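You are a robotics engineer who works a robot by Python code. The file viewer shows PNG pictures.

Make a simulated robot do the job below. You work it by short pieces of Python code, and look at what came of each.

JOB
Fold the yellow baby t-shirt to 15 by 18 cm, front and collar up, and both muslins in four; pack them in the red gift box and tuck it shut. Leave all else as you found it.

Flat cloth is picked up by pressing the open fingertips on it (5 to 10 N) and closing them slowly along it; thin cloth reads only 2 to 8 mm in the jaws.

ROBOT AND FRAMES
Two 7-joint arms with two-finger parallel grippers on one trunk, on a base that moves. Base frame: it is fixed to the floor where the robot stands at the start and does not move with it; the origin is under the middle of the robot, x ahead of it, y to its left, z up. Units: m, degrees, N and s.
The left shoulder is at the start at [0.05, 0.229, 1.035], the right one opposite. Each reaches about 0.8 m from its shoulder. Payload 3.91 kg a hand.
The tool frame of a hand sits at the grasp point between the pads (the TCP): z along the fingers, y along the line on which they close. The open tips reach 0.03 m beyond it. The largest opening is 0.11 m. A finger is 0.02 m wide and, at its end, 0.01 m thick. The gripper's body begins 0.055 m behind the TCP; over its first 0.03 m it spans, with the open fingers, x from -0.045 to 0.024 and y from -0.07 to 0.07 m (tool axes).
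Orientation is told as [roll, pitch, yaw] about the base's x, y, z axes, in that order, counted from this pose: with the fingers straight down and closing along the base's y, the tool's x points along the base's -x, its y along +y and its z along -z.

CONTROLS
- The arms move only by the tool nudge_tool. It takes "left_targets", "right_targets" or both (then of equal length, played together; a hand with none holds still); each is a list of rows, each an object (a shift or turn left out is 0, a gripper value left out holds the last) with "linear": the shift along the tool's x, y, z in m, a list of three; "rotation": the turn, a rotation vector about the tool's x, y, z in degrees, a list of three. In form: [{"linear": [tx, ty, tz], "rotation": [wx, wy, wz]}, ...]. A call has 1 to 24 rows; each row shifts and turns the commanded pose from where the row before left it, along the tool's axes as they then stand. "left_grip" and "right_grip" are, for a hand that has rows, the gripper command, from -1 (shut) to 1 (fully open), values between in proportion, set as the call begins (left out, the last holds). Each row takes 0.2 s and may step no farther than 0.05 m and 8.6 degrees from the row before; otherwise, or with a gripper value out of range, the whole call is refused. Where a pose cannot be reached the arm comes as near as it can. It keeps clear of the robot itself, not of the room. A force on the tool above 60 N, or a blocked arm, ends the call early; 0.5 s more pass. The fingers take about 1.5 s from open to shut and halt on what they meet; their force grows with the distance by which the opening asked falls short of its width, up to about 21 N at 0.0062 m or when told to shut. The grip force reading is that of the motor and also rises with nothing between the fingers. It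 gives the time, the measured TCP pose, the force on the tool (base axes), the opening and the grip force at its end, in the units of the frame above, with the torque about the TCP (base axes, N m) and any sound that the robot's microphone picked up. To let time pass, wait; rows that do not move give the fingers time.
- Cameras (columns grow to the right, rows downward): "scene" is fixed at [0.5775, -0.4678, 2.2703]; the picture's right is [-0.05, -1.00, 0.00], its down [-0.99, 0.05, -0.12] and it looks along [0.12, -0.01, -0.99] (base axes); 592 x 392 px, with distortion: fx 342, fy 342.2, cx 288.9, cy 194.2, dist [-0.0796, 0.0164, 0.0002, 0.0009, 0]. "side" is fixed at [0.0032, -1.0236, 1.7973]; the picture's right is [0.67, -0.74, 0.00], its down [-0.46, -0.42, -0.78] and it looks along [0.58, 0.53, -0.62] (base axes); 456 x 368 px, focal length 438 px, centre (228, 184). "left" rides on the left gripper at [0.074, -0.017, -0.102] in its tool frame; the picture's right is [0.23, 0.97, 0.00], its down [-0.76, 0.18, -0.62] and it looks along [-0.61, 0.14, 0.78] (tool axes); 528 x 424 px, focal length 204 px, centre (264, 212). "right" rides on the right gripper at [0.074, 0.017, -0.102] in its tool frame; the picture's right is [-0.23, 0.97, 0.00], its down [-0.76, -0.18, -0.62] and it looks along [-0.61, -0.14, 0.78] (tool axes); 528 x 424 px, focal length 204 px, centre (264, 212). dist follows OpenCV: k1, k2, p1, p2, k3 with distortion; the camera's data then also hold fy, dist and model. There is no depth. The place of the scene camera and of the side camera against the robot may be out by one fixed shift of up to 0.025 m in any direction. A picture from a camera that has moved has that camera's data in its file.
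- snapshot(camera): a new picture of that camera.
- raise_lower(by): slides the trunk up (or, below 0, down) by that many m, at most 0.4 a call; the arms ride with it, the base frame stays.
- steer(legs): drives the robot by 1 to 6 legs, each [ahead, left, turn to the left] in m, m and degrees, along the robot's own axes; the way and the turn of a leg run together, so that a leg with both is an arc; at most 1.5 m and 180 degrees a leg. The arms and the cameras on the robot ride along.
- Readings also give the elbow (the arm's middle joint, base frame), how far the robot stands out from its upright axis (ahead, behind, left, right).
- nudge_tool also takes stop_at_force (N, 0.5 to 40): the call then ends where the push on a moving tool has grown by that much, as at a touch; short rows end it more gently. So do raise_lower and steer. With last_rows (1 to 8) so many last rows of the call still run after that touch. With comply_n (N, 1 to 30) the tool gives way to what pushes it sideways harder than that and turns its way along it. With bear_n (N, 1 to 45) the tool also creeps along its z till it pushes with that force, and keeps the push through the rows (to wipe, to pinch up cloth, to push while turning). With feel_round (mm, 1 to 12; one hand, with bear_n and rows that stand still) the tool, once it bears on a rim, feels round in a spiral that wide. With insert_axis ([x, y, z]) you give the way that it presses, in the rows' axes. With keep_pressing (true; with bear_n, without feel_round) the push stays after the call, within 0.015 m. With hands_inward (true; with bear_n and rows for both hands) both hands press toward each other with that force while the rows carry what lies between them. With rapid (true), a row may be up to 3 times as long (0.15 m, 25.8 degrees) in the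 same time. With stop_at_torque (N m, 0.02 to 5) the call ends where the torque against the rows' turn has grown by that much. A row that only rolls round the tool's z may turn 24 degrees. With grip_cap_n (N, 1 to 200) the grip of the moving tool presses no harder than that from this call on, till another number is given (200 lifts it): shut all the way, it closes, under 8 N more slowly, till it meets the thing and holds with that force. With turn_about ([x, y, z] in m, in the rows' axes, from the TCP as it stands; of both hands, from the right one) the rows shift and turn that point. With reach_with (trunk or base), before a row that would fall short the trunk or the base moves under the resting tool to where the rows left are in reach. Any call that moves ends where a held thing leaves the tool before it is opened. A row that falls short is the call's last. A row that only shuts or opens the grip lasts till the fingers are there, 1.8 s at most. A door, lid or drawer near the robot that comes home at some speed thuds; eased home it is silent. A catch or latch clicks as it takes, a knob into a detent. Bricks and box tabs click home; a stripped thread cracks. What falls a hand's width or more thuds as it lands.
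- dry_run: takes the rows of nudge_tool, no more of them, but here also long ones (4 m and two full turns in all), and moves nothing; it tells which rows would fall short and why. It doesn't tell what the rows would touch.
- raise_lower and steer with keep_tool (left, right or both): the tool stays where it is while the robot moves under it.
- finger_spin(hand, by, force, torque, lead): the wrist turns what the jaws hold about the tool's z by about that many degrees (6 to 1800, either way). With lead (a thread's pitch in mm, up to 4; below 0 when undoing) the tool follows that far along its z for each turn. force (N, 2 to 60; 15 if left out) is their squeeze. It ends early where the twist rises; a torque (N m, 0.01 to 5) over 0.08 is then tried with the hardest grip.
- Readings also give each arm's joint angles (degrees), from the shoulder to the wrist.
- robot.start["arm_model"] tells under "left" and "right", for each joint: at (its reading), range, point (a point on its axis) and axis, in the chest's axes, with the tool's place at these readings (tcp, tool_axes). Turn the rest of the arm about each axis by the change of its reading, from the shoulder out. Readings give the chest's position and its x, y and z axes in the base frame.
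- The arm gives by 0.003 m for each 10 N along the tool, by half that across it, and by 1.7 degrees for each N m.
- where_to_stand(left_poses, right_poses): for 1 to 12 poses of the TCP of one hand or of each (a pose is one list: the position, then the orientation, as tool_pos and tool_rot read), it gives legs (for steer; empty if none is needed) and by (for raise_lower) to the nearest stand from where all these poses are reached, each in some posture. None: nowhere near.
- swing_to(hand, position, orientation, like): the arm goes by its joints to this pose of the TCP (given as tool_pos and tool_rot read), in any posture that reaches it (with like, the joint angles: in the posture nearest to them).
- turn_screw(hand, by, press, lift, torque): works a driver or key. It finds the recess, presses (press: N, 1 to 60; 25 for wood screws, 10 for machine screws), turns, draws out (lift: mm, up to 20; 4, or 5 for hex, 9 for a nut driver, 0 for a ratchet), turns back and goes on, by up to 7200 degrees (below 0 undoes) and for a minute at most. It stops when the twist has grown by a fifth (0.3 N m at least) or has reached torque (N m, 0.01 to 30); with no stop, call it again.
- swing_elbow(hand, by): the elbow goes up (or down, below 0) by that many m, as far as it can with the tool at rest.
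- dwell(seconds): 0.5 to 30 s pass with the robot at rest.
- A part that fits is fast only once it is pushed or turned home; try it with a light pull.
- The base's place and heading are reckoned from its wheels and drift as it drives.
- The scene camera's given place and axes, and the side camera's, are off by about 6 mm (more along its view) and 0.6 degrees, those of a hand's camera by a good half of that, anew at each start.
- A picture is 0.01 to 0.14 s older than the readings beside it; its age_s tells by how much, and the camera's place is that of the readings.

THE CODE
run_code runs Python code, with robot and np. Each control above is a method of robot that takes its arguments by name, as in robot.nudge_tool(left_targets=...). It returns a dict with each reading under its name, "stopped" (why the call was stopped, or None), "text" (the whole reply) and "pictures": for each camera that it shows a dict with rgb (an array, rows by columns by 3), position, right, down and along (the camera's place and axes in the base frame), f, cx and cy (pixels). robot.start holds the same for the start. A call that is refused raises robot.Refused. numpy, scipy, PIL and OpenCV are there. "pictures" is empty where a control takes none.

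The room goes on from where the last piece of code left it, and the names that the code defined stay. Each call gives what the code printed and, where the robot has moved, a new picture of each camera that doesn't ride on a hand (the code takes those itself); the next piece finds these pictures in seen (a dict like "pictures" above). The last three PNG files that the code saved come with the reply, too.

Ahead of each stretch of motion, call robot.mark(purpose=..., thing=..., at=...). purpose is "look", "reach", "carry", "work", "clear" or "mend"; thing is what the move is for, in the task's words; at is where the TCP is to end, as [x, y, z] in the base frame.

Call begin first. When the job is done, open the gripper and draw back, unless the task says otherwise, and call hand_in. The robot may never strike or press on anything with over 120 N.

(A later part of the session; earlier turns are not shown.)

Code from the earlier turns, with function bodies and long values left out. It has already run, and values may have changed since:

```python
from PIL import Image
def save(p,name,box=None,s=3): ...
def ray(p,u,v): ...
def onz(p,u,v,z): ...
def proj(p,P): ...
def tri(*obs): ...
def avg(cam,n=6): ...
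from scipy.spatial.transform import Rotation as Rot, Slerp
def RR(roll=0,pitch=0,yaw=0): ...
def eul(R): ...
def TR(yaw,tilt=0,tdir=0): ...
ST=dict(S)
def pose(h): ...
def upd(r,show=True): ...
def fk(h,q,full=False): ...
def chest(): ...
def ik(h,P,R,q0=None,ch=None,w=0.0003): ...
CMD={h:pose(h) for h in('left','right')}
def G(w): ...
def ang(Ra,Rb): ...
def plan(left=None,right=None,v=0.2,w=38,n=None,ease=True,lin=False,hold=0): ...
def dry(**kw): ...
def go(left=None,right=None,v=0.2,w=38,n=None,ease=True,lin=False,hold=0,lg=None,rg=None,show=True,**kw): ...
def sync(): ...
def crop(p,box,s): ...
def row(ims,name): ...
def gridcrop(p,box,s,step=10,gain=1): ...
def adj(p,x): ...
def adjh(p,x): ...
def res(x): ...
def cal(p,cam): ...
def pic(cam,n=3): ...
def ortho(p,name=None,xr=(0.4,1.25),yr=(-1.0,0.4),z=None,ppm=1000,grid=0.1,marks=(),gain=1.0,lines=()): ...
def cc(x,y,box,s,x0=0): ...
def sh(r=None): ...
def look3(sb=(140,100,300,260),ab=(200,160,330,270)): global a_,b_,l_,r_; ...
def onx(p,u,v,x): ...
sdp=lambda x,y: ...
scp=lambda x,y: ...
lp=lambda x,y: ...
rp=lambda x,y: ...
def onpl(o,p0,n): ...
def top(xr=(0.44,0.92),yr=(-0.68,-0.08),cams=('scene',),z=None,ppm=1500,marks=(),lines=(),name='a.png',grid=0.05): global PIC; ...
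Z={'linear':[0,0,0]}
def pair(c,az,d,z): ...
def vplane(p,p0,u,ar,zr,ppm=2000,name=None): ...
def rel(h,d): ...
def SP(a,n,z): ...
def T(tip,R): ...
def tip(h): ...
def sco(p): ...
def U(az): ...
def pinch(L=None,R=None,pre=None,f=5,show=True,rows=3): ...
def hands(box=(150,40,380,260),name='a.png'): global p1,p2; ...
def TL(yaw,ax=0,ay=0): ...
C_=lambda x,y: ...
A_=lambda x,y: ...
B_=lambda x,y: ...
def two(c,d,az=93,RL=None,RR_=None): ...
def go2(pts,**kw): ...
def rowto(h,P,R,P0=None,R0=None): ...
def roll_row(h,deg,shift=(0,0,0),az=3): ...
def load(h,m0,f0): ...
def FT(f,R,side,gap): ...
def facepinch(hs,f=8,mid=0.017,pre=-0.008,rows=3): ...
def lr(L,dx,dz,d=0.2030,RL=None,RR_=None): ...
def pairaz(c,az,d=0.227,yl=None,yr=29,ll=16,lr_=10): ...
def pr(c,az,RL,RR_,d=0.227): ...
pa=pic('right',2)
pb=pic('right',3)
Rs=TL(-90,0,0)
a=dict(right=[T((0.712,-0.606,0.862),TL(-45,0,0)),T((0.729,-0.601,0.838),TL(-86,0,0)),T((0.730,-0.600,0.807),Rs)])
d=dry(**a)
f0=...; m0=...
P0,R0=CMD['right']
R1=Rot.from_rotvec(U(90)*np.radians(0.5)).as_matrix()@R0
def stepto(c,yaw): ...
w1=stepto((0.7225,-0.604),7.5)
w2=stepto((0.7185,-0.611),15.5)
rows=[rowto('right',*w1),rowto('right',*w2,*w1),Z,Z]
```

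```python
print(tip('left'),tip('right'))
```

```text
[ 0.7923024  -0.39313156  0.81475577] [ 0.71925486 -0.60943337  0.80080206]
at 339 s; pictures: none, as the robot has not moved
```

```python
top((0.44,1.0),(-0.72,0.36),cams=('scene',),ppm=1400,name='a.png')
hands((0,0,528,424),'b.png')
ps=pic('side',4);Image.fromarray(ps['rgb']).resize((1368,1104),Image.BICUBIC).save('c.png')
for k in ST: print(k,ST[k])
```

```text
, heading [0.2617, -0.2946, 2.8]
stands out [0.6, 0.3, 0.3, 0.55]
chest position [0.2603, -0.2948, 1.184]
chest axes [[0.9987, 0.0513, 0.0005], [-0.0513, 0.9987, -0.0004], [-0.0005, 0.0004, 1.0]]
pictures {'scene': {'position': array([ 0.5775, -0.4678,  2.2703]), 'right': array([-0.0527, -0.9986,  0.    ]), 'down': array([-0.991 ,  0.0523, -0.1233]), 'along': array([ 0.1232, -0.0065, -0.9924]), 'f': 342.0, 'cx': 288.9, 'cy': 194.2, 'fy': 342.2, 'dist': array([-0.0796,  0.0164,  0.0002,  0.0009,  0.    ]), 'model': 'radial', 'age_s': 0.084, 'rgb': array([[[ 58,  74,  61],
        [ 59,  78,  64],
        [ 58,  78,  61],
        ...,
        [195, 198, 182],
        [194, 197, 183],
        [191, 194, 178]],

       [[ 61,  78,  64],
        [ 62,  80,  65],
        [ 60,  78,  63],
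        ...,
        [194, 195, 182],
        [196, 198, 184],
        [194, 196, 181]],

       [[ 61,  78,  63],
        [ 61,  81,  64],
        [ 61,  81,  66],
        ...,
        [192, 195, 180],
        [195, 199, 183],
        [194, 198, 181]],

       ...,

       [[143, 147, 138],
        [146, 150, 141],
        [147, 151, 143],
        ...,
        [143, 149, 146],
        [146, 151, 148],
        [147, 153, 150]],

       [[148, 152, 142],
        [146, 151, 141],
        [146, 151, 141],
        ...,
        [140, 146, 142],
        [144, 149, 146],
        [143, 149, 145]],

       [[150, 154, 143],
        [148, 151, 143],
        [148, 151, 143],
        ...,
        [137, 144, 141],
        [142, 147, 146],
        [142, 148, 145]]], shape=(392, 592, 3), dtype=uint8)}, 'right': {'position': array([ 0.2615, -0.2305,  1.0622]), 'right': array([ 0.2239,  0.9746, -0.003 ]), 'down': array([ 0.7671, -0.1743,  0.6174]), 'along': array([ 0.6012, -0.1405, -0.7866]), 'f': 204.0, 'cx': 264.0, 'cy': 212.0, 'age_s': 0.112, 'rgb': array([[[153, 163, 170],
        [148, 157, 162],
        [145, 158, 159],
        ...,
        [156, 165, 168],
        [161, 169, 173],
        [160, 168, 170]],

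       [[146, 159, 161],
        [147, 160, 163],
        [145, 159, 161],
        ...,
        [158, 169, 171],
        [160, 172, 174],
        [160, 170, 172]],

       [[142, 152, 157],
        [143, 155, 158],
        [142, 154, 156],
        ...,
        [157, 168, 169],
        [156, 171, 171],
        [160, 172, 175]],

       ...,

       [[181, 189, 177],
        [181, 188, 176],
        [179, 186, 175],
        ...,
        [ 22,  38,  38],
        [ 21,  37,  37],
        [ 22,  36,  36]],

       [[183, 190, 176],
        [183, 189, 176],
        [183, 189, 177],
        ...,
        [ 23,  37,  37],
        [ 23,  37,  37],
        [ 27,  42,  39]],

       [[187, 193, 179],
        [188, 197, 182],
        [186, 193, 180],
        ...,
        [ 22,  37,  36],
        [ 25,  39,  39],
        [ 26,  42,  41]]], shape=(424, 528, 3), dtype=uint8)}, 'left': {'position': array([0.3964, 0.0775, 1.0842]), 'right': array([-0.2242,  0.9745, -0.0035]), 'down': array([0.7664, 0.1785, 0.6171]), 'along': array([ 0.602 ,  0.1357, -0.7868]), 'f': 204.0, 'cx': 264.0, 'cy': 212.0, 'age_s': 0.088, 'rgb': array([[[105, 110, 109],
        [101, 107, 108],
        [ 98, 104, 103],
        ...,
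        [168, 179, 178],
        [165, 174, 176],
        [169, 180, 181]],

       [[101, 106, 105],
        [100, 105, 105],
        [100, 105, 105],
        ...,
        [168, 178, 177],
        [165, 175, 175],
        [170, 179, 179]],

       [[ 97, 103, 101],
        [ 94,  99,  98],
        [ 94, 100,  98],
        ...,
        [166, 177, 177],
        [165, 176, 175],
        [170, 179, 179]],

       ...,

       [[ 68,  87,  82],
        [ 67,  88,  84],
        [ 68,  89,  84],
        ...,
        [189, 190, 173],
        [184, 184, 167],
        [186, 186, 170]],

       [[ 67,  87,  83],
        [ 65,  87,  82],
        [ 68,  89,  84],
        ...,
        [190, 188, 172],
        [184, 183, 167],
        [185, 184, 167]],

       [[ 67,  86,  83],
        [ 64,  86,  81],
        [ 67,  88,  83],
        ...,
        [187, 187, 170],
        [183, 185, 167],
        [184, 185, 167]]], shape=(424, 528, 3), dtype=uint8)}, 'side': {'position': array([ 0.0032, -1.0236,  1.7973]), 'right': array([ 0.6719, -0.7406,  0.    ]), 'down': array([-0.4616, -0.4188, -0.782 ]), 'along': array([ 0.5792,  0.5254, -0.6233]), 'f': 438.3, 'cx': 228.0, 'cy': 184.0, 'age_s': 0.096, 'rgb': array([[[184, 133,  36],
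        [191, 140,  40],
        [195, 141,  41],
        ...,
        [ 36,  37,  30],
        [ 91,  93,  88],
        [100, 101, 100]],

       [[187, 136,  39],
        [196, 143,  45],
        [204, 149,  48],
        ...,
        [102, 103,  94],
        [220, 222, 216],
        [244, 247, 243]],

       [[192, 140,  45],
        [199, 145,  46],
        [209, 152,  50],
        ...,
        [ 97,  95,  85],
        [114, 114, 108],
        [111, 114, 109]],

       ...,

       [[ 36,  47,  47],
        [ 31,  44,  43],
        [ 33,  47,  45],
        ...,
        [ 28,  30,  26],
        [ 26,  27,  25],
        [ 29,  30,  29]],

       [[ 43,  56,  55],
        [ 36,  50,  49],
        [ 32,  48,  46],
        ...,
        [ 20,  21,  19],
        [ 26,  27,  26],
        [ 27,  30,  29]],

       [[ 42,  54,  54],
        [ 35,  48,  48],
        [ 33,  47,  47],
        ...,
        [ 20,  23,  21],
        [ 28,  30,  29],
        [ 27,  31,  29]]], shape=(368, 456, 3), dtype=uint8)}}
arm_model {'left': {'at': [109.13, 26.76, -91.66, 89.14, 107.56, -97.15, 63.05], 'range': [[-66.0, 170.0], [-23.0, 147.0], [-147.0, 147.0], [2.0, 144.0], [-164.0, 164.0], [-115.0, 115.0], [-172.0, 172.0]], 'point': [[0.05, 0.1646, 0.0], [0.05, 0.229, 0.0], [0.1285, 0.2709, 0.0272], [0.3202, 0.3507, 0.0931], [0.3799, 0.275, 0.1109], [0.4711, 0.0943, 0.1363], [0.4707, 0.094, 0.0813]], 'axis': [[0.0, -1.0, 0.0], [-0.3276, 0.0, 0.9448], [-0.8436, -0.4502, -0.2926], [0.3152, 0.0258, -0.9487], [-0.4472, 0.8857, -0.1245], [-0.8931, -0.4497, 0.0091], [0.008, 0.0042, 1.0]], 'slides': [False, False, False, False, False, False, False], 'tcp': [0.4696, 0.0935, -0.0537], 'tool_axes': [[-1.0, 0.0039, 0.008], [0.0038, 1.0, -0.0042], [-0.008, -0.0042, -1.0]]}, 'right': {'at': [119.67, 64.82,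 -98.81, 127.05, -68.6, 97.16, -117.58], 'range': [[-66.0, 170.0], [-23.0, 147.0], [-147.0, 147.0], [2.0, 144.0], [-164.0, 164.0], [-115.0, 115.0], [-172.0, 172.0]], 'point': [[0.05, -0.1646, 0.0], [0.05, -0.229, 0.0], [0.0844, -0.3132, 0.0196], [0.1816, -0.5011, 0.0715], [0.2418, -0.426, 0.0901], [0.3352, -0.2463, 0.1146], [0.3347, -0.2463, 0.0596]], 'axis': [[0.0, -1.0, 0.0], [0.495, 0.0, -0.8689], [0.3696, -0.905, 0.2106], [-0.3687, 0.0651, 0.9272], [0.4581, 0.8807, 0.1203], [-0.8876, 0.4605, 0.0081], [-0.0093, -0.0002, -1.0]], 'slides': [False, False, False, False, False, False, False], 'tcp': [0.3335, -0.2463, -0.0753], 'tool_axes': [[-1.0, -0.0028, 0.0093], [-0.0028, 1.0, -0.0002], [-0.0093, -0.0002, -1.0]]}}
left joints allow a turn about the tool's z of [110.0, -230.0]
stopped in row 8 (left hand) the force on the tool changed by as much as was asked; the commanded pose now lies on the row's line, as far along as the tool got
left_mean force [-0.01, -0.95, 0.63]
right_mean force [0.88, 2.47, 8.01]
right joints allow a turn about the tool's z of [240.0, -100.0]
right hand out of reach, approached as far as the arm can row 8 (row 8: the arm would meet the robot's body; short by 0.007 m and 1.0 degrees)
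stopped in row 9 (right hand) the force on the tool changed by as much as was asked; the commanded pose now lies on the row's line, as far along as the tool got
stopped in row 2 (left hand) the held thing left the tool; the commanded pose is now the measured one
stopped in row 3 (right hand) the held thing left the tool; the commanded pose is now the measured one
stopped in row 4 (left hand) the force on the tool changed by as much as was asked; the commanded pose now lies on the row's line, as far along as the tool got
at 339 s; pictures: a.png, b.png, c.png
```

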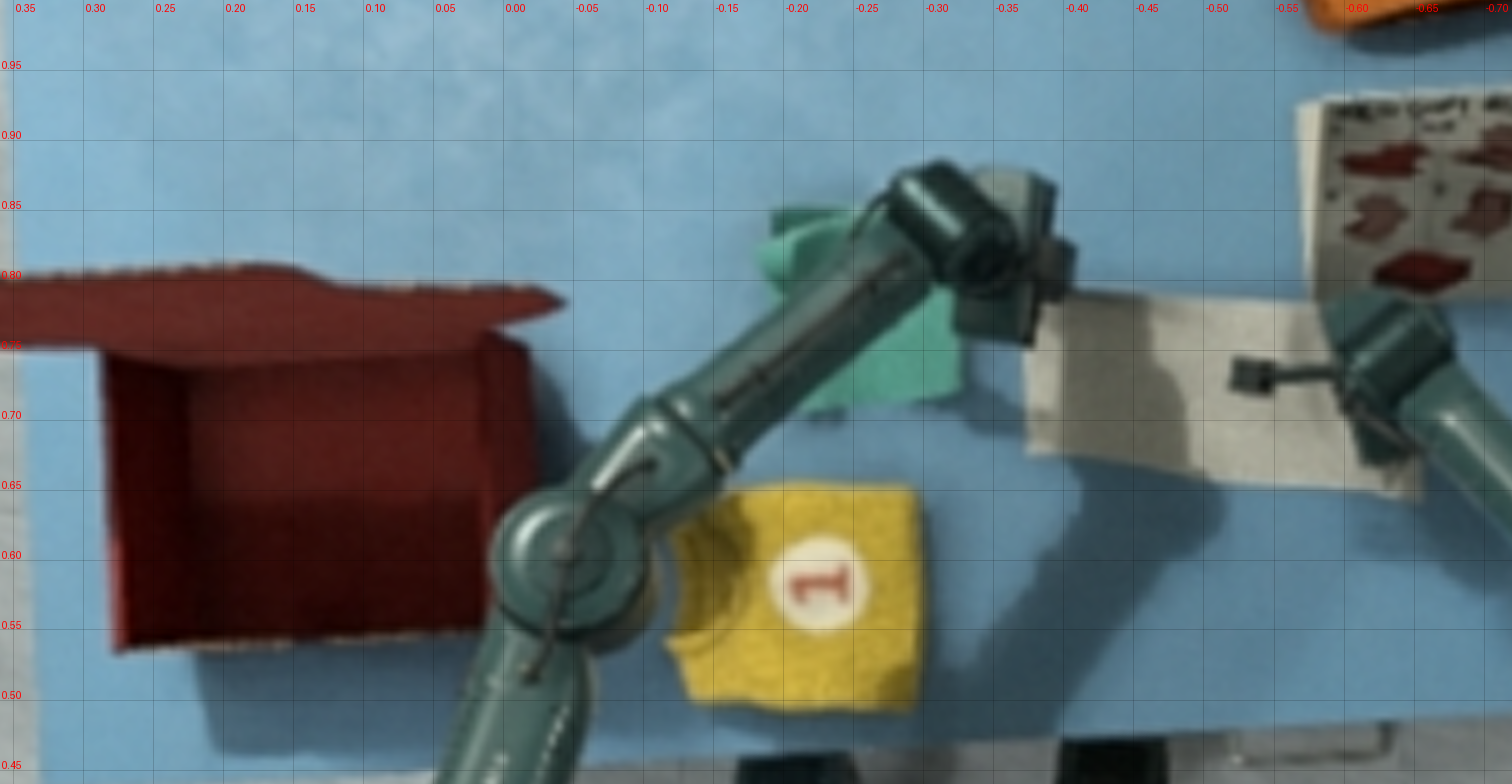

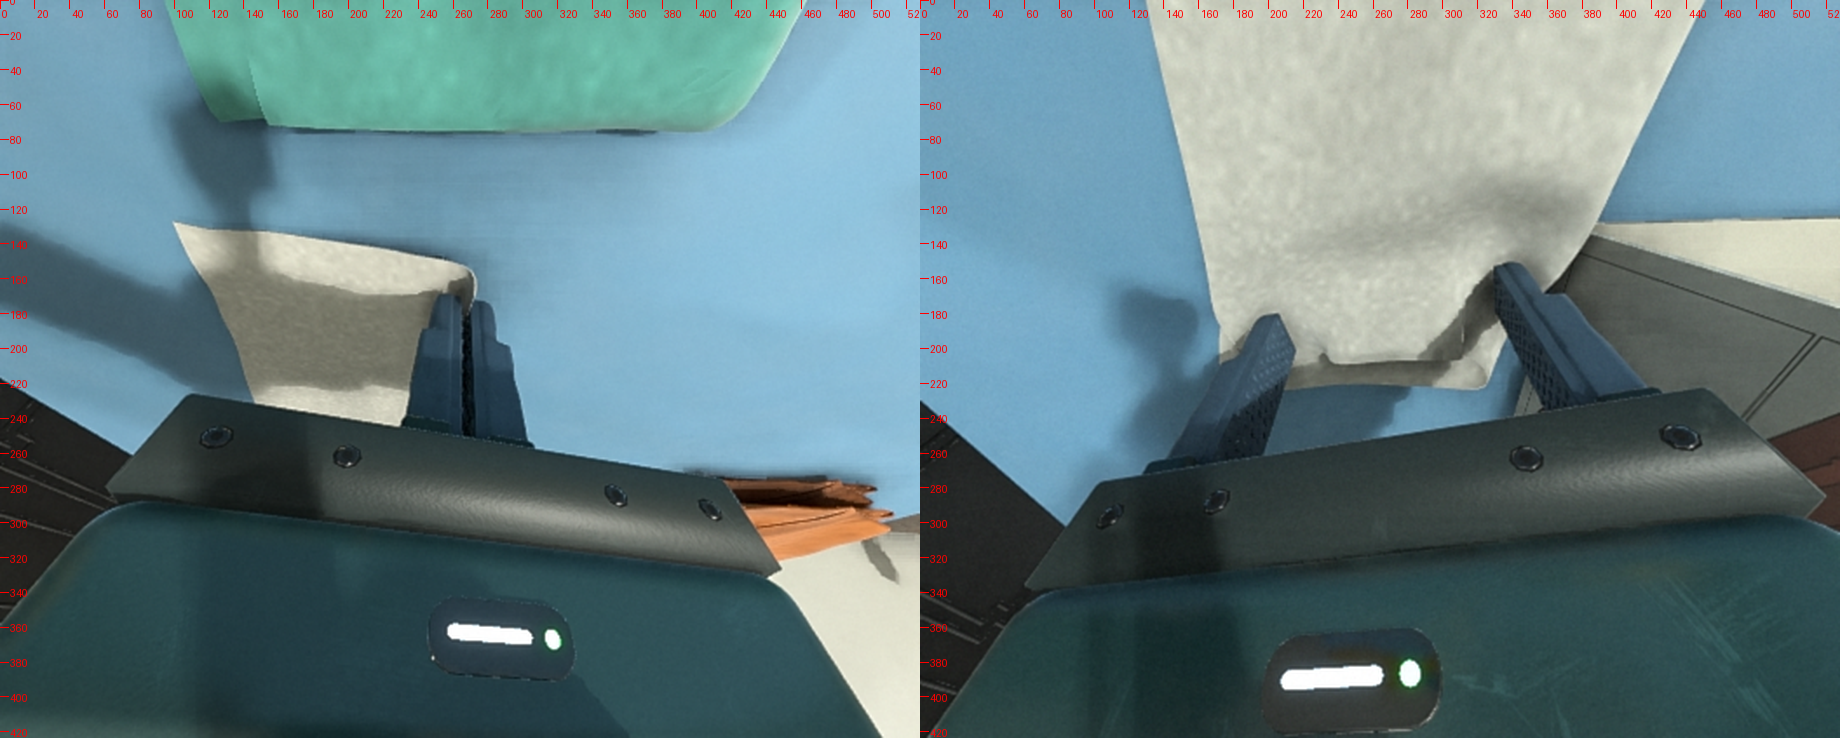

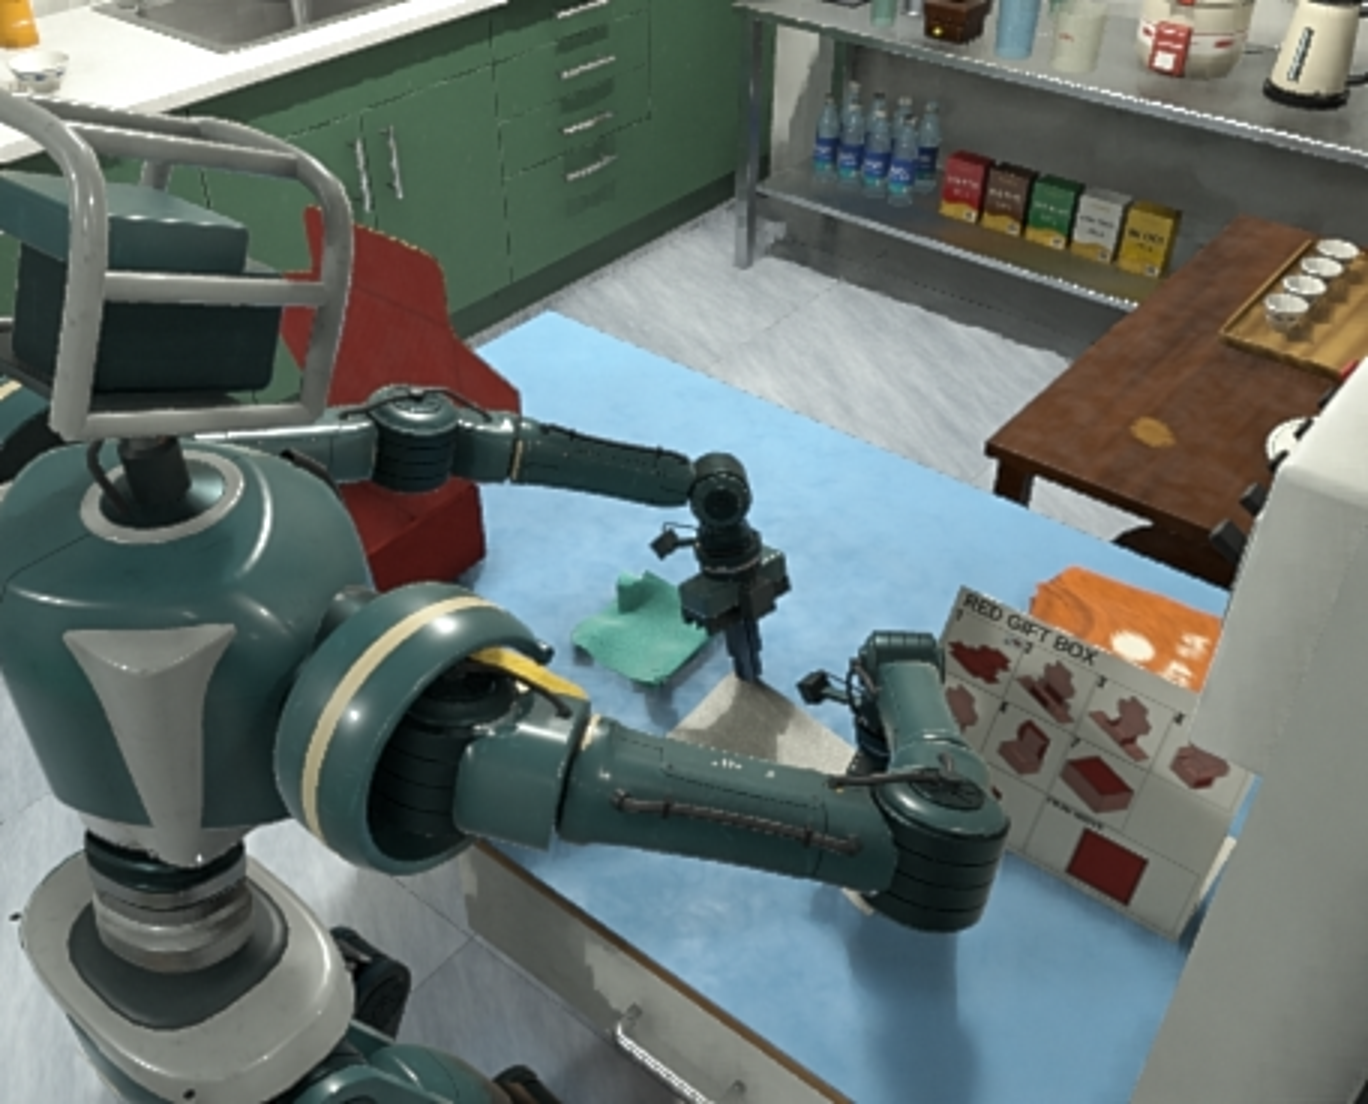

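```python
g=0.026
Rl_=TL(-98,2,15)
print(Rl_[:,1])
side=-1 if Rl_[0,1]>0 else 1   # near finger
a=dict(left=[FT((0.790,-0.392,0.811),TL(-98,0,15),side,g),FT((0.803,-0.390,0.8095),TL(-98,-4,16),side,g),FT((0.812,-0.388,0.812),TL(-98,-7,17),side,g),FT((0.808,-0.378,0.845),TL(-95,-7,17),side,g),T((0.775,-0.33,0.895),TL(-80,-5,14))])
d=dry(**a)
if 'every row' in d['text']:
    robot.mark(purpose='clear',thing='white muslin',at=[0.775,-0.325,0.925])
    go(left=[T((0.7925,-0.393,0.8145),Rl_)],n=1,hold=2,lg=g,show=False)
    pa=pic('left',2)
    r=go(**a,v=0.07)
    pb=pic('left',3)
    row([gridcrop(pa,(150,90,350,250),4.6,10,1.0),gridcrop(pb,(150,90,350,290),4.6,10,1.0)],'h.png')
    top((0.62,0.86),(-0.68,-0.30),('left','right'),z=0.805,ppm=2400,name='t.png')
```

```text
[-0.13321441 -0.95795866  0.25410457]
dry 6 rows: every row is in reach
t 343.3 stop None
  left [0.7561, -0.3846, 0.9395] [-3.7, -8.0, -80.9] F [0.3, 0.5, 0.3] gap 0.0259 gf 0.1 q [88, -7, -99, 58, 99, -75, -21] el [ 0.61 -0.11  1.17]
  right [0.7194, -0.61, 0.8308] [-0.5, -0.1, -74.3] F [0.7, 1.8, 7.5] gap 0.0835 gf 0.1 q [73, 61, -98, 96, -101, 69, -66] el [ 0.5  -0.77  1.13]
  !! ["left joints allow a turn about the tool's z of: [150.0, -190.0]"]
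  off left [-0.0164 -0.0616  0.0154] 9.1
at 343 s; pictures: scene, side, h.png, t.png
```

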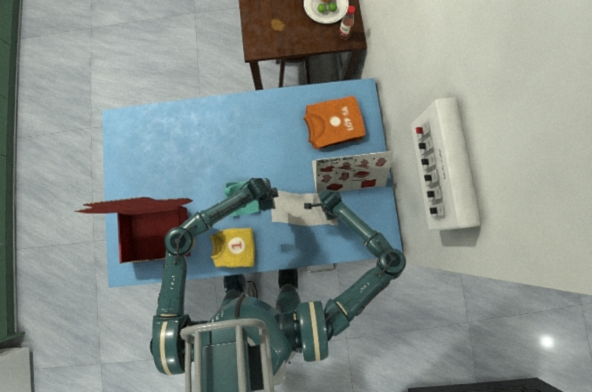

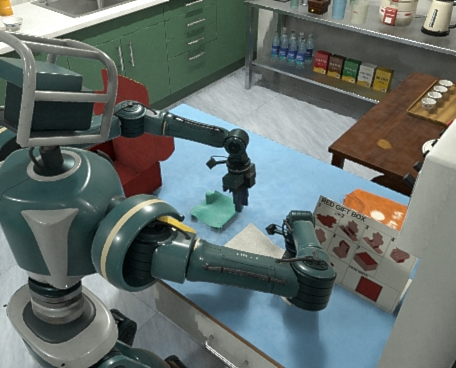

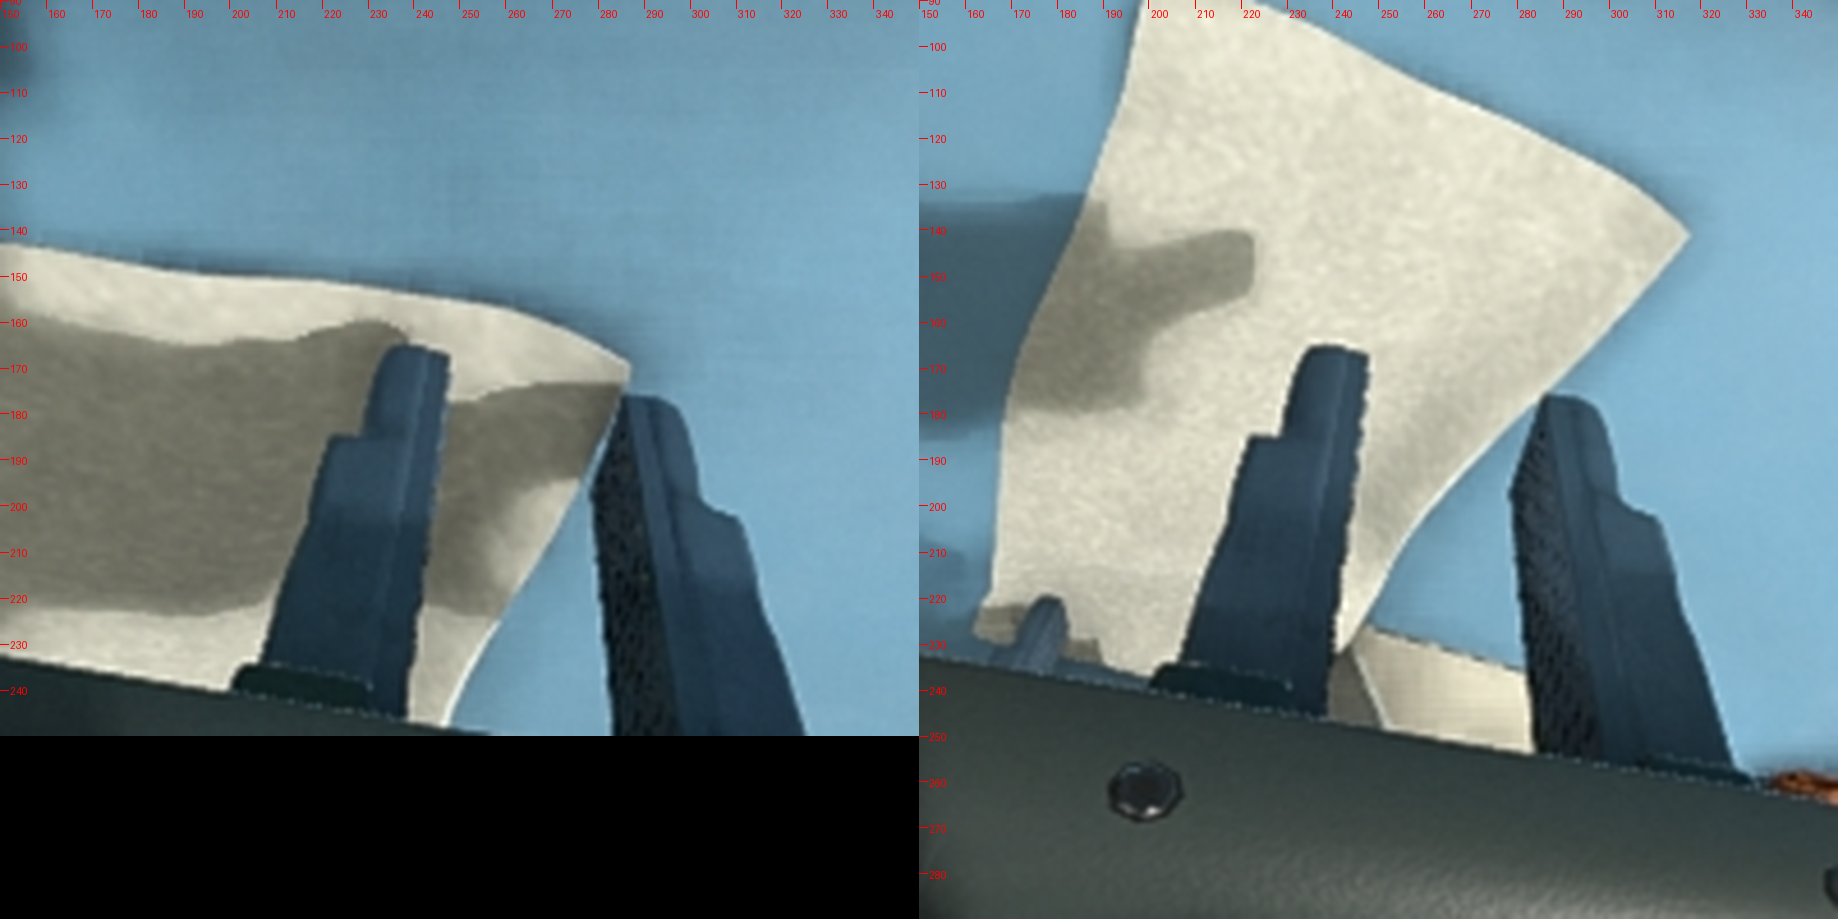

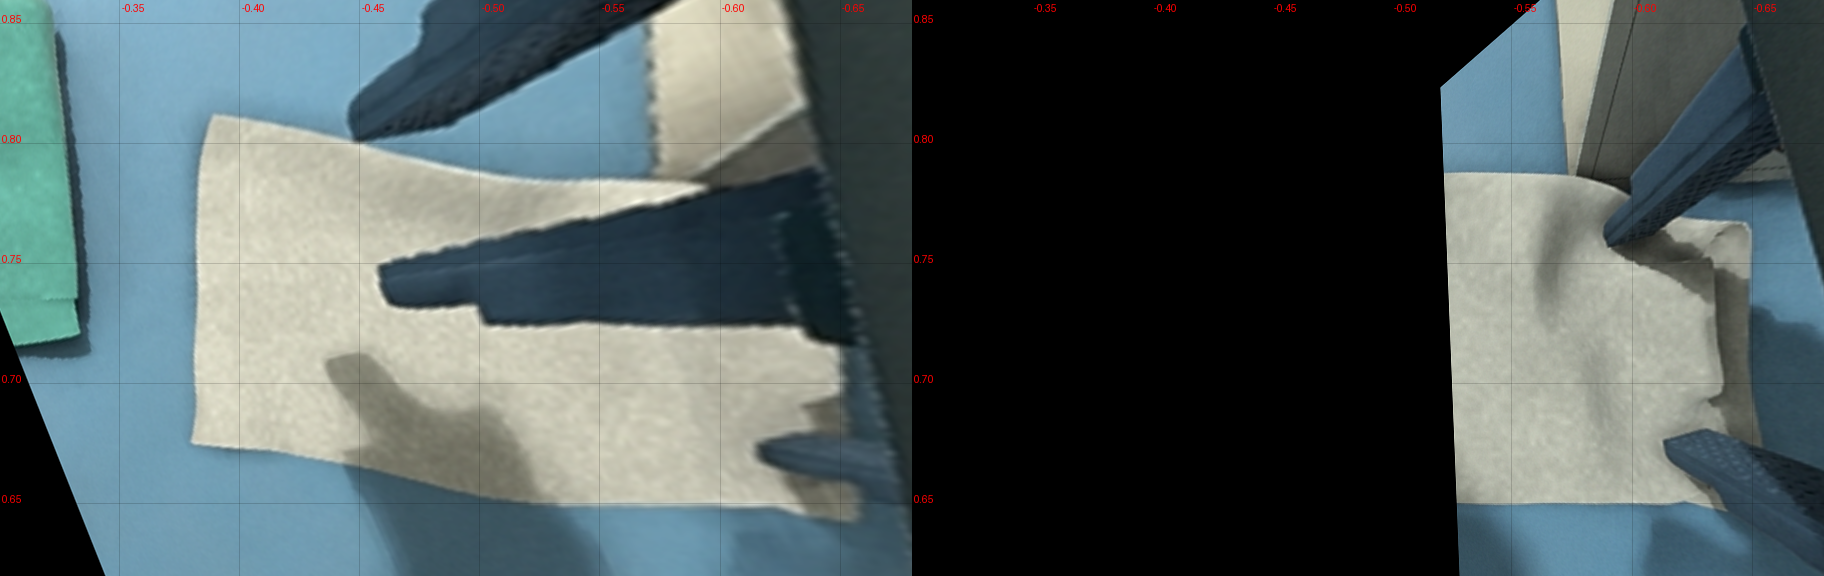

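```python
print(r['text'])
print(TL(-98,2,15).round(3));print(pose('left'))
print([ (w[0].round(3)) for w in a['left']],side)
```

```text
time: 343.3
left_tool_pos: [0.7561, -0.3846, 0.9395]
left_tool_rot: [-3.7, -8.0, -80.9]
left_ft_force: [0.3, 0.5, 0.3]
left_moment: [-0.06, 0.05, -0.01]
left_finger_gap: 0.0259
left_finger_force: 0.1
left_joint angles: [87.9, -6.8, -98.8, 58.0, 99.1, -75.4, -20.6]
left_elbow: [0.607, -0.1051, 1.1691]
right_tool_pos: [0.7194, -0.61, 0.8308]
right_tool_rot: [-0.5, -0.1, -74.3]
right_ft_force: [0.7, 1.8, 7.5]
right_moment: [-0.02, 0.16, -0.04]
right_finger_gap: 0.0835
right_finger_force: 0.1
right_joint angles: [73.1, 60.8, -97.5, 95.5, -100.8, 69.3, -65.5]
right_elbow: [0.496, -0.7741, 1.132]
left joints allow a turn about the tool's z of: [150.0, -190.0]
trunk travel left (down, up): [-0.403, 0.1]
robot x, y, heading: [0.2617, -0.2946, 2.8]
stands out: [0.56, 0.3, 0.3, 0.55]
chest position: [0.2603, -0.2951, 1.1837]
chest axes: [[0.9987, 0.0514, 0.0005], [-0.0514, 0.9987, -0.0005], [-0.0006, 0.0005, 1.0]]
[[ 0.99  -0.133 -0.035]
 [-0.138 -0.958 -0.252]
 [ 0.     0.254 -0.967]]
(array([ 0.7561, -0.3846,  0.9395]), array([[ 0.98642687,  0.15803352, -0.04458069],
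       [ 0.15040926, -0.97854953, -0.14077597],
       [-0.06587173,  0.13215985, -0.98903725]]))
[array([ 0.792, -0.372,  0.837]), array([ 0.803, -0.37 ,  0.835]), array([ 0.811, -0.367,  0.837]), array([ 0.806, -0.357,  0.87 ]), array([ 0.773, -0.323,  0.924])] 1
at 343 s; pictures: none, as the robot has not moved
```

```python
_RH=np.diag([-1.,1.,-1.]);R0=_RH.copy()
def RR(r,p,y,_H=np.diag([-1.,1.,-1.])): return Rot.from_euler('xyz',[r,p,y],degrees=True).as_matrix()@_H
sync();print(TL(-98,2,15).round(3));print(pose('left'),tip('left'),tip('right'))
top((0.62,0.86),(-0.68,-0.30),('left','scene'),z=0.805,ppm=2400,name='t.png')
```

```text
[[ 0.135  0.99  -0.034]
 [ 0.956 -0.139 -0.259]
 [-0.261  0.003 -0.965]]
(array([ 0.7561, -0.3846,  0.9395]), array([[-0.15661888,  0.9867761 , -0.04175462],
       [ 0.97780436,  0.14896028, -0.14734131],
       [-0.1391731 , -0.06390428, -0.98820397]])) [ 0.75484736 -0.38902024  0.90985388] [ 0.71916214 -0.61012125  0.80080119]
at 343 s; pictures: t.png
```

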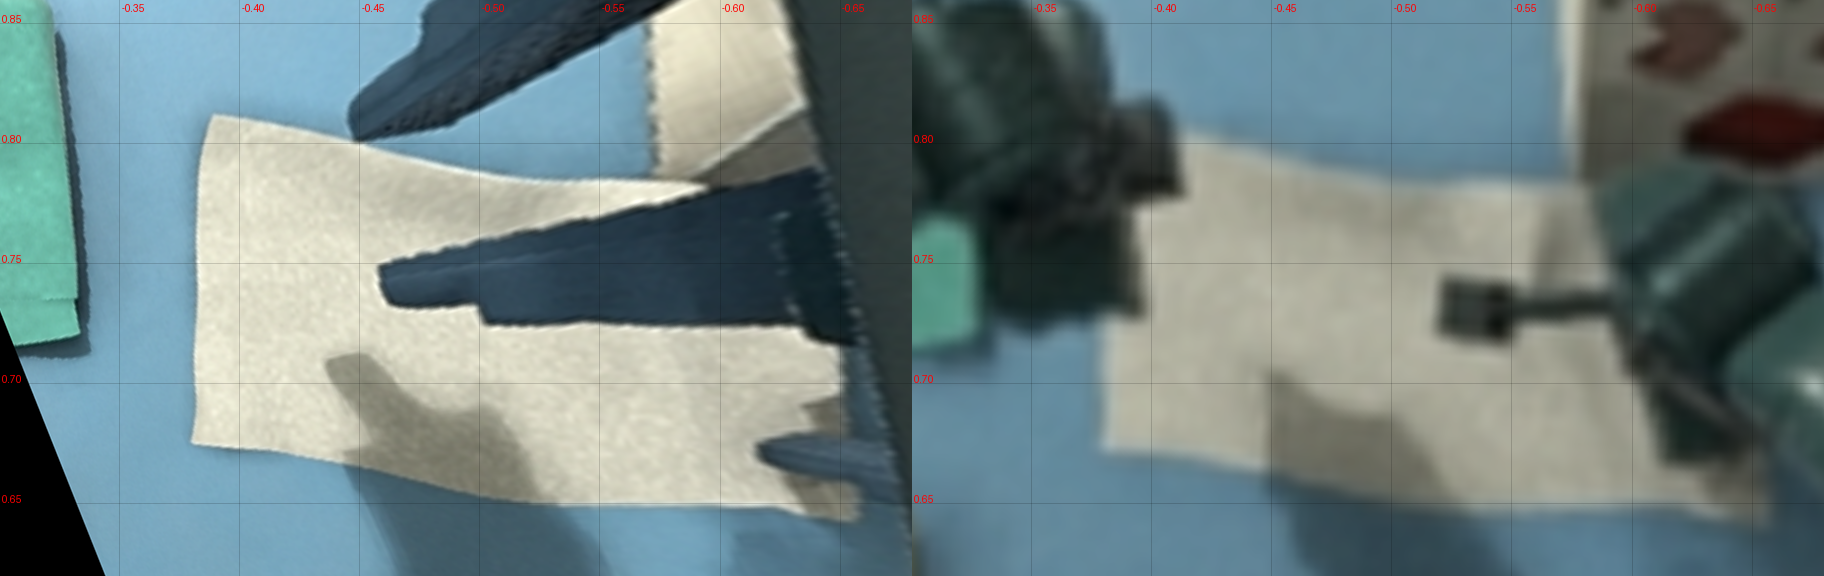

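```python
a=dict(left=[T((0.735,-0.355,0.915),TL(-68,2,8)),T((0.67,-0.28,0.925),TL(-40,0,6)),T((0.61,-0.215,0.925),TL(-12,-2,4)),T((0.58,-0.19,0.92),TL(0,-2,2))],
       right=[T((0.716,-0.606,0.835),TL(-72,0,0)),T((0.72,-0.54,0.868),TL(-48,0,0)),T((0.735,-0.445,0.868),TL(-18,0,1)),T((0.746,-0.396,0.848),TL(-1,0,2.3))])
d=dry(**a)
if 'every row' in d['text']:
    robot.mark(purpose='reach',thing='white muslin',at=[0.746,-0.395,0.878])
    r=go(**a,v=0.13,w=40,rg=0.037,lg=0.05)
    p2=pic('right',3);p1=pic('left',3)
    row([gridcrop(p2,(170,60,370,250),4.8,10,1.05),gridcrop(p1,(330,20,528,200),4.8,10,1.0)],'h.png')
    top((0.62,0.86),(-0.68,-0.30),('right','scene'),z=0.804,ppm=2400,name='t.png')
```

```text
dry 13 rows: every row is in reach
t 346.4 stop None
  left [0.5782, -0.1904, 0.9505] [-1.9, -1.7, 0.5] F [0.2, 0.0, 0.1] gap 0.05 gf 0.0 q [100, 33, -110, 128, 86, -72, 92] el [0.56 0.1  1.23]
  right [0.7455, -0.3962, 0.8738] [-2.3, 0.2, -0.9] F [0.0, 0.1, -0.1] gap 0.0367 gf 0.1 q [80, 30, -98, 90, -100, 80, -114] el [ 0.6  -0.64  1.13]
  !! ["left joints allow a turn about the tool's z of: [260.0, -80.0]", "right joints allow a turn about the tool's z of: [290.0, -50.0]"]
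  off right [-0.0005 -0.0014 -0.0042] 0.3
at 346 s; pictures: scene, side, h.png, t.png
```

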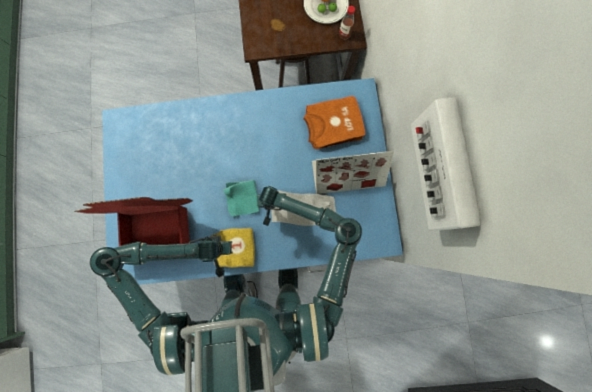

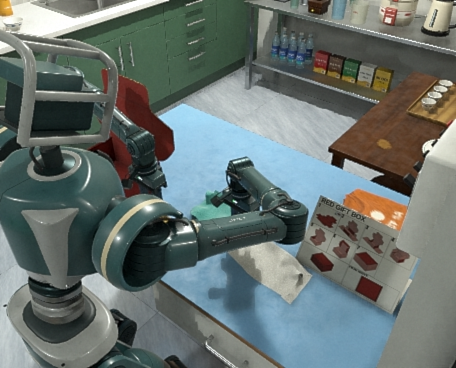

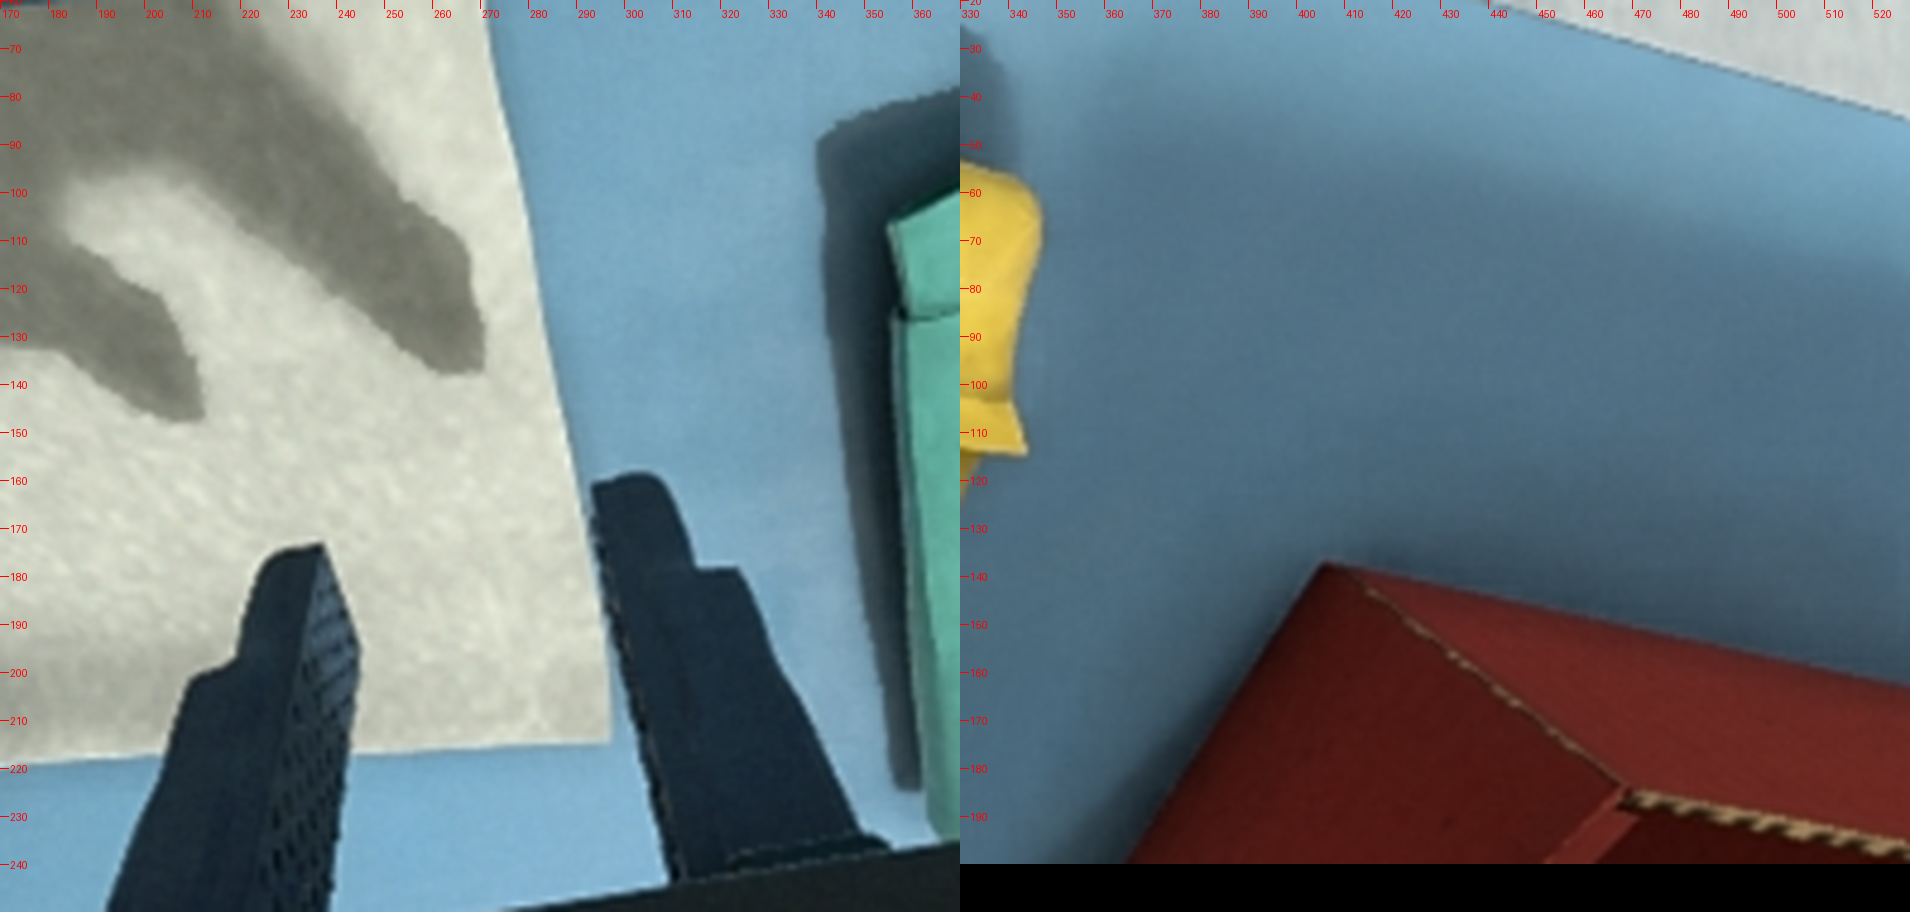

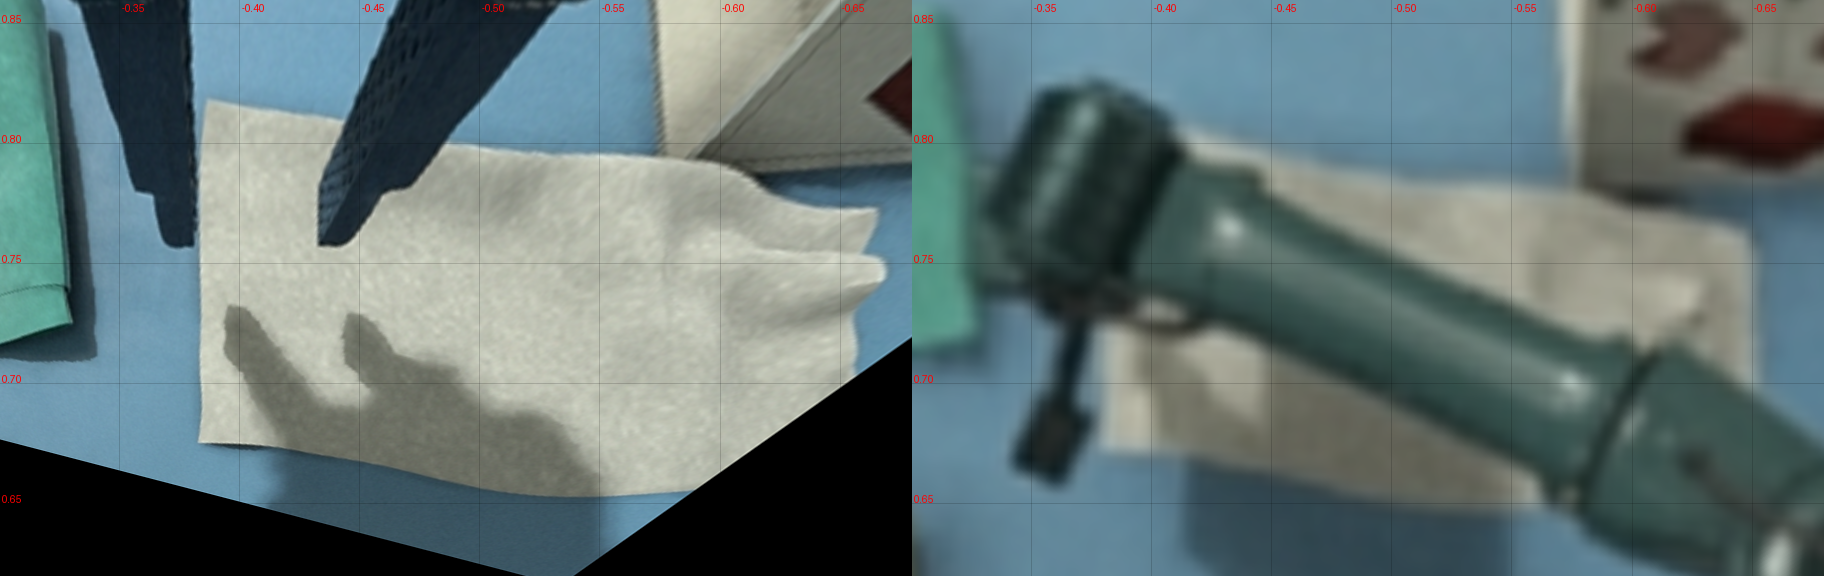

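```python
p1=pic('left',6)
uv=proj(p1,[[0.675,-0.382,0.804],[0.81,-0.386,0.804]]);print(uv)
u0,v0=int(uv[:,0].min())-25,int(uv[:,1].min())-15
row([gridcrop(p1,(max(u0,0),v0,max(u0,0)+130,v0+110),9,10,1.1),gridcrop(pic('side',6),(210,215,320,310),7,10,1.1)],'h.png')
```

```text
[[114.48731986 161.13684246]
 [129.50492777 228.60163379]]
at 346 s; pictures: h.png
```

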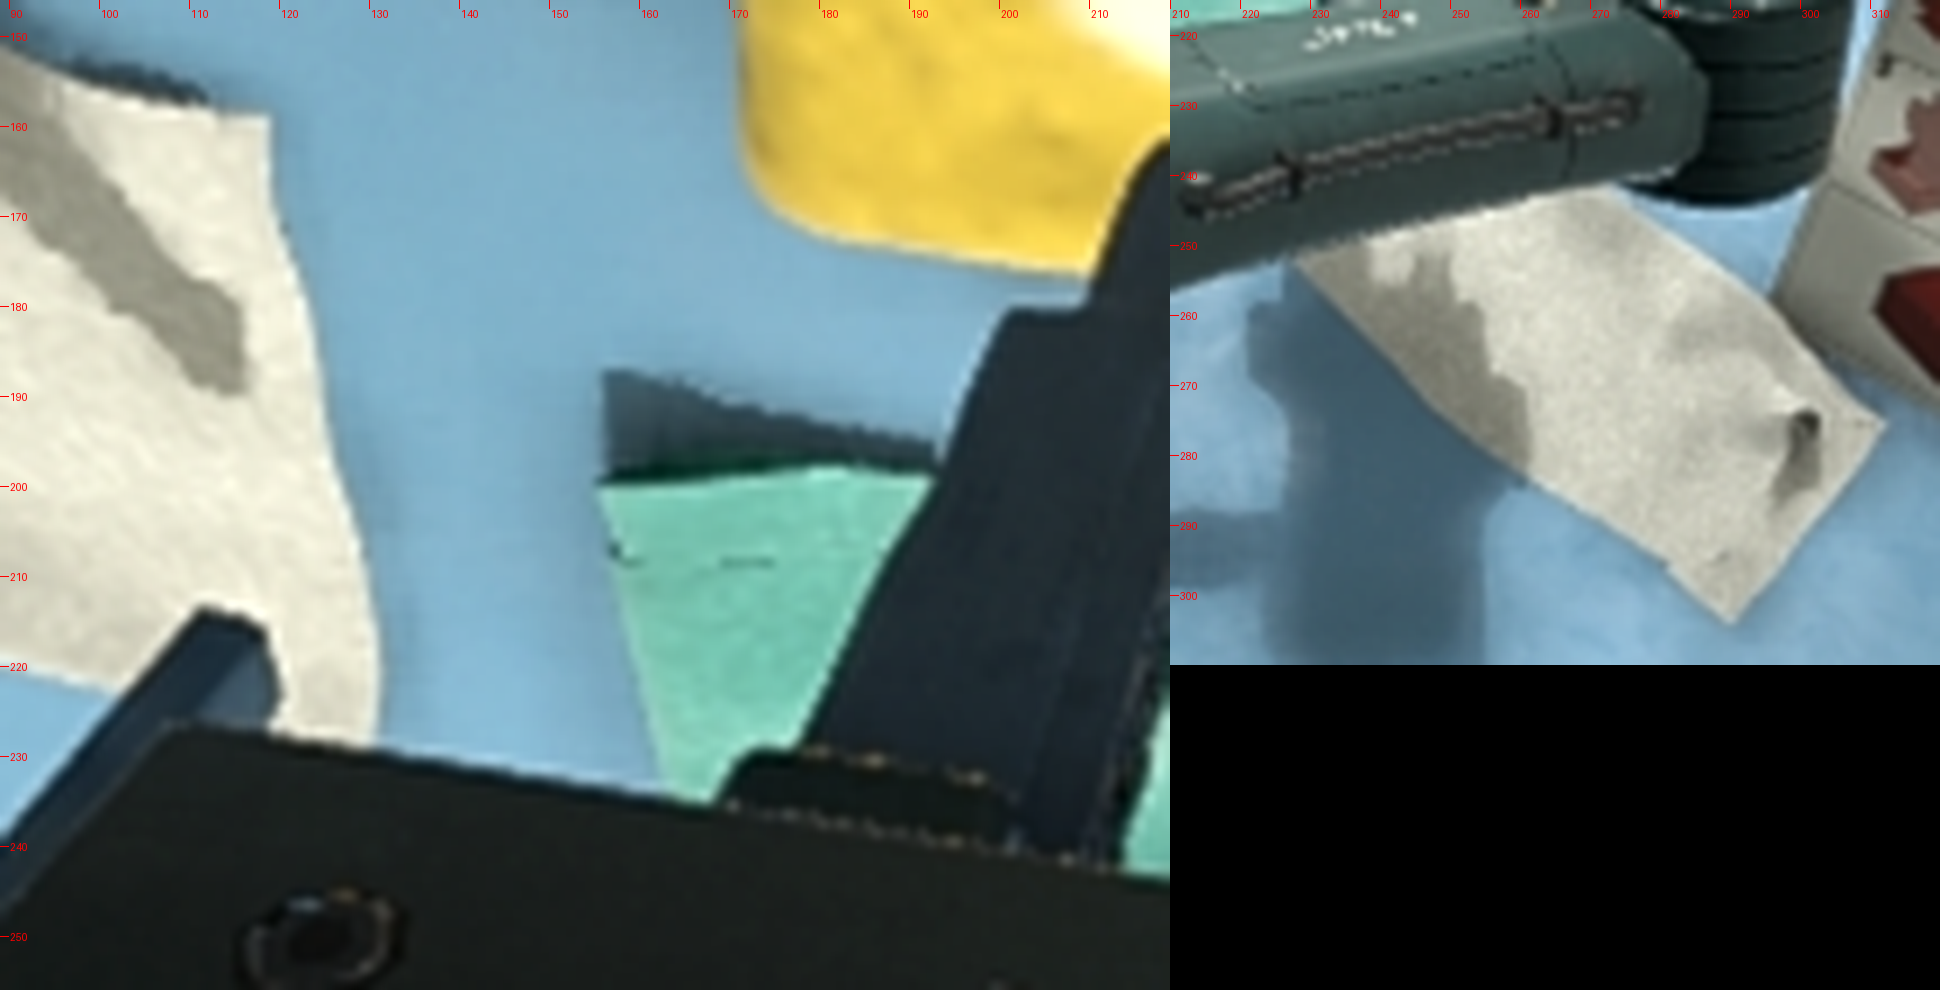

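```python
sync()
go(right=[T((0.749,-0.398,0.8075),TL(-1,0,2.2))],v=0.08,rg=0.041,show=False)
m0=np.array(ST['right_moment']);f0=np.array(ST['right_ft_force']);pa=pic('right',2)
upd(robot.nudge_tool(right_targets=[rel('right',[0,0,-0.006])]+[Z]*2,bear_n=10),False);sync();print(ST['right_tool_rot'],load('right',m0,f0),tip('right'))
pb=pic('right',2)
row([gridcrop(pa,(190,90,350,240),5.8,10,1.1),gridcrop(pb,(190,90,350,240),5.8,10,1.1)],'h.png')
```

```text
[-2.1, -0.2, -1.3] (array([-0.0062, -0.0016]), array([-2.3, -2.8, 13.2])) [ 0.75007968 -0.3978014   0.79972033]
at 349 s; pictures: scene, side, h.png
```

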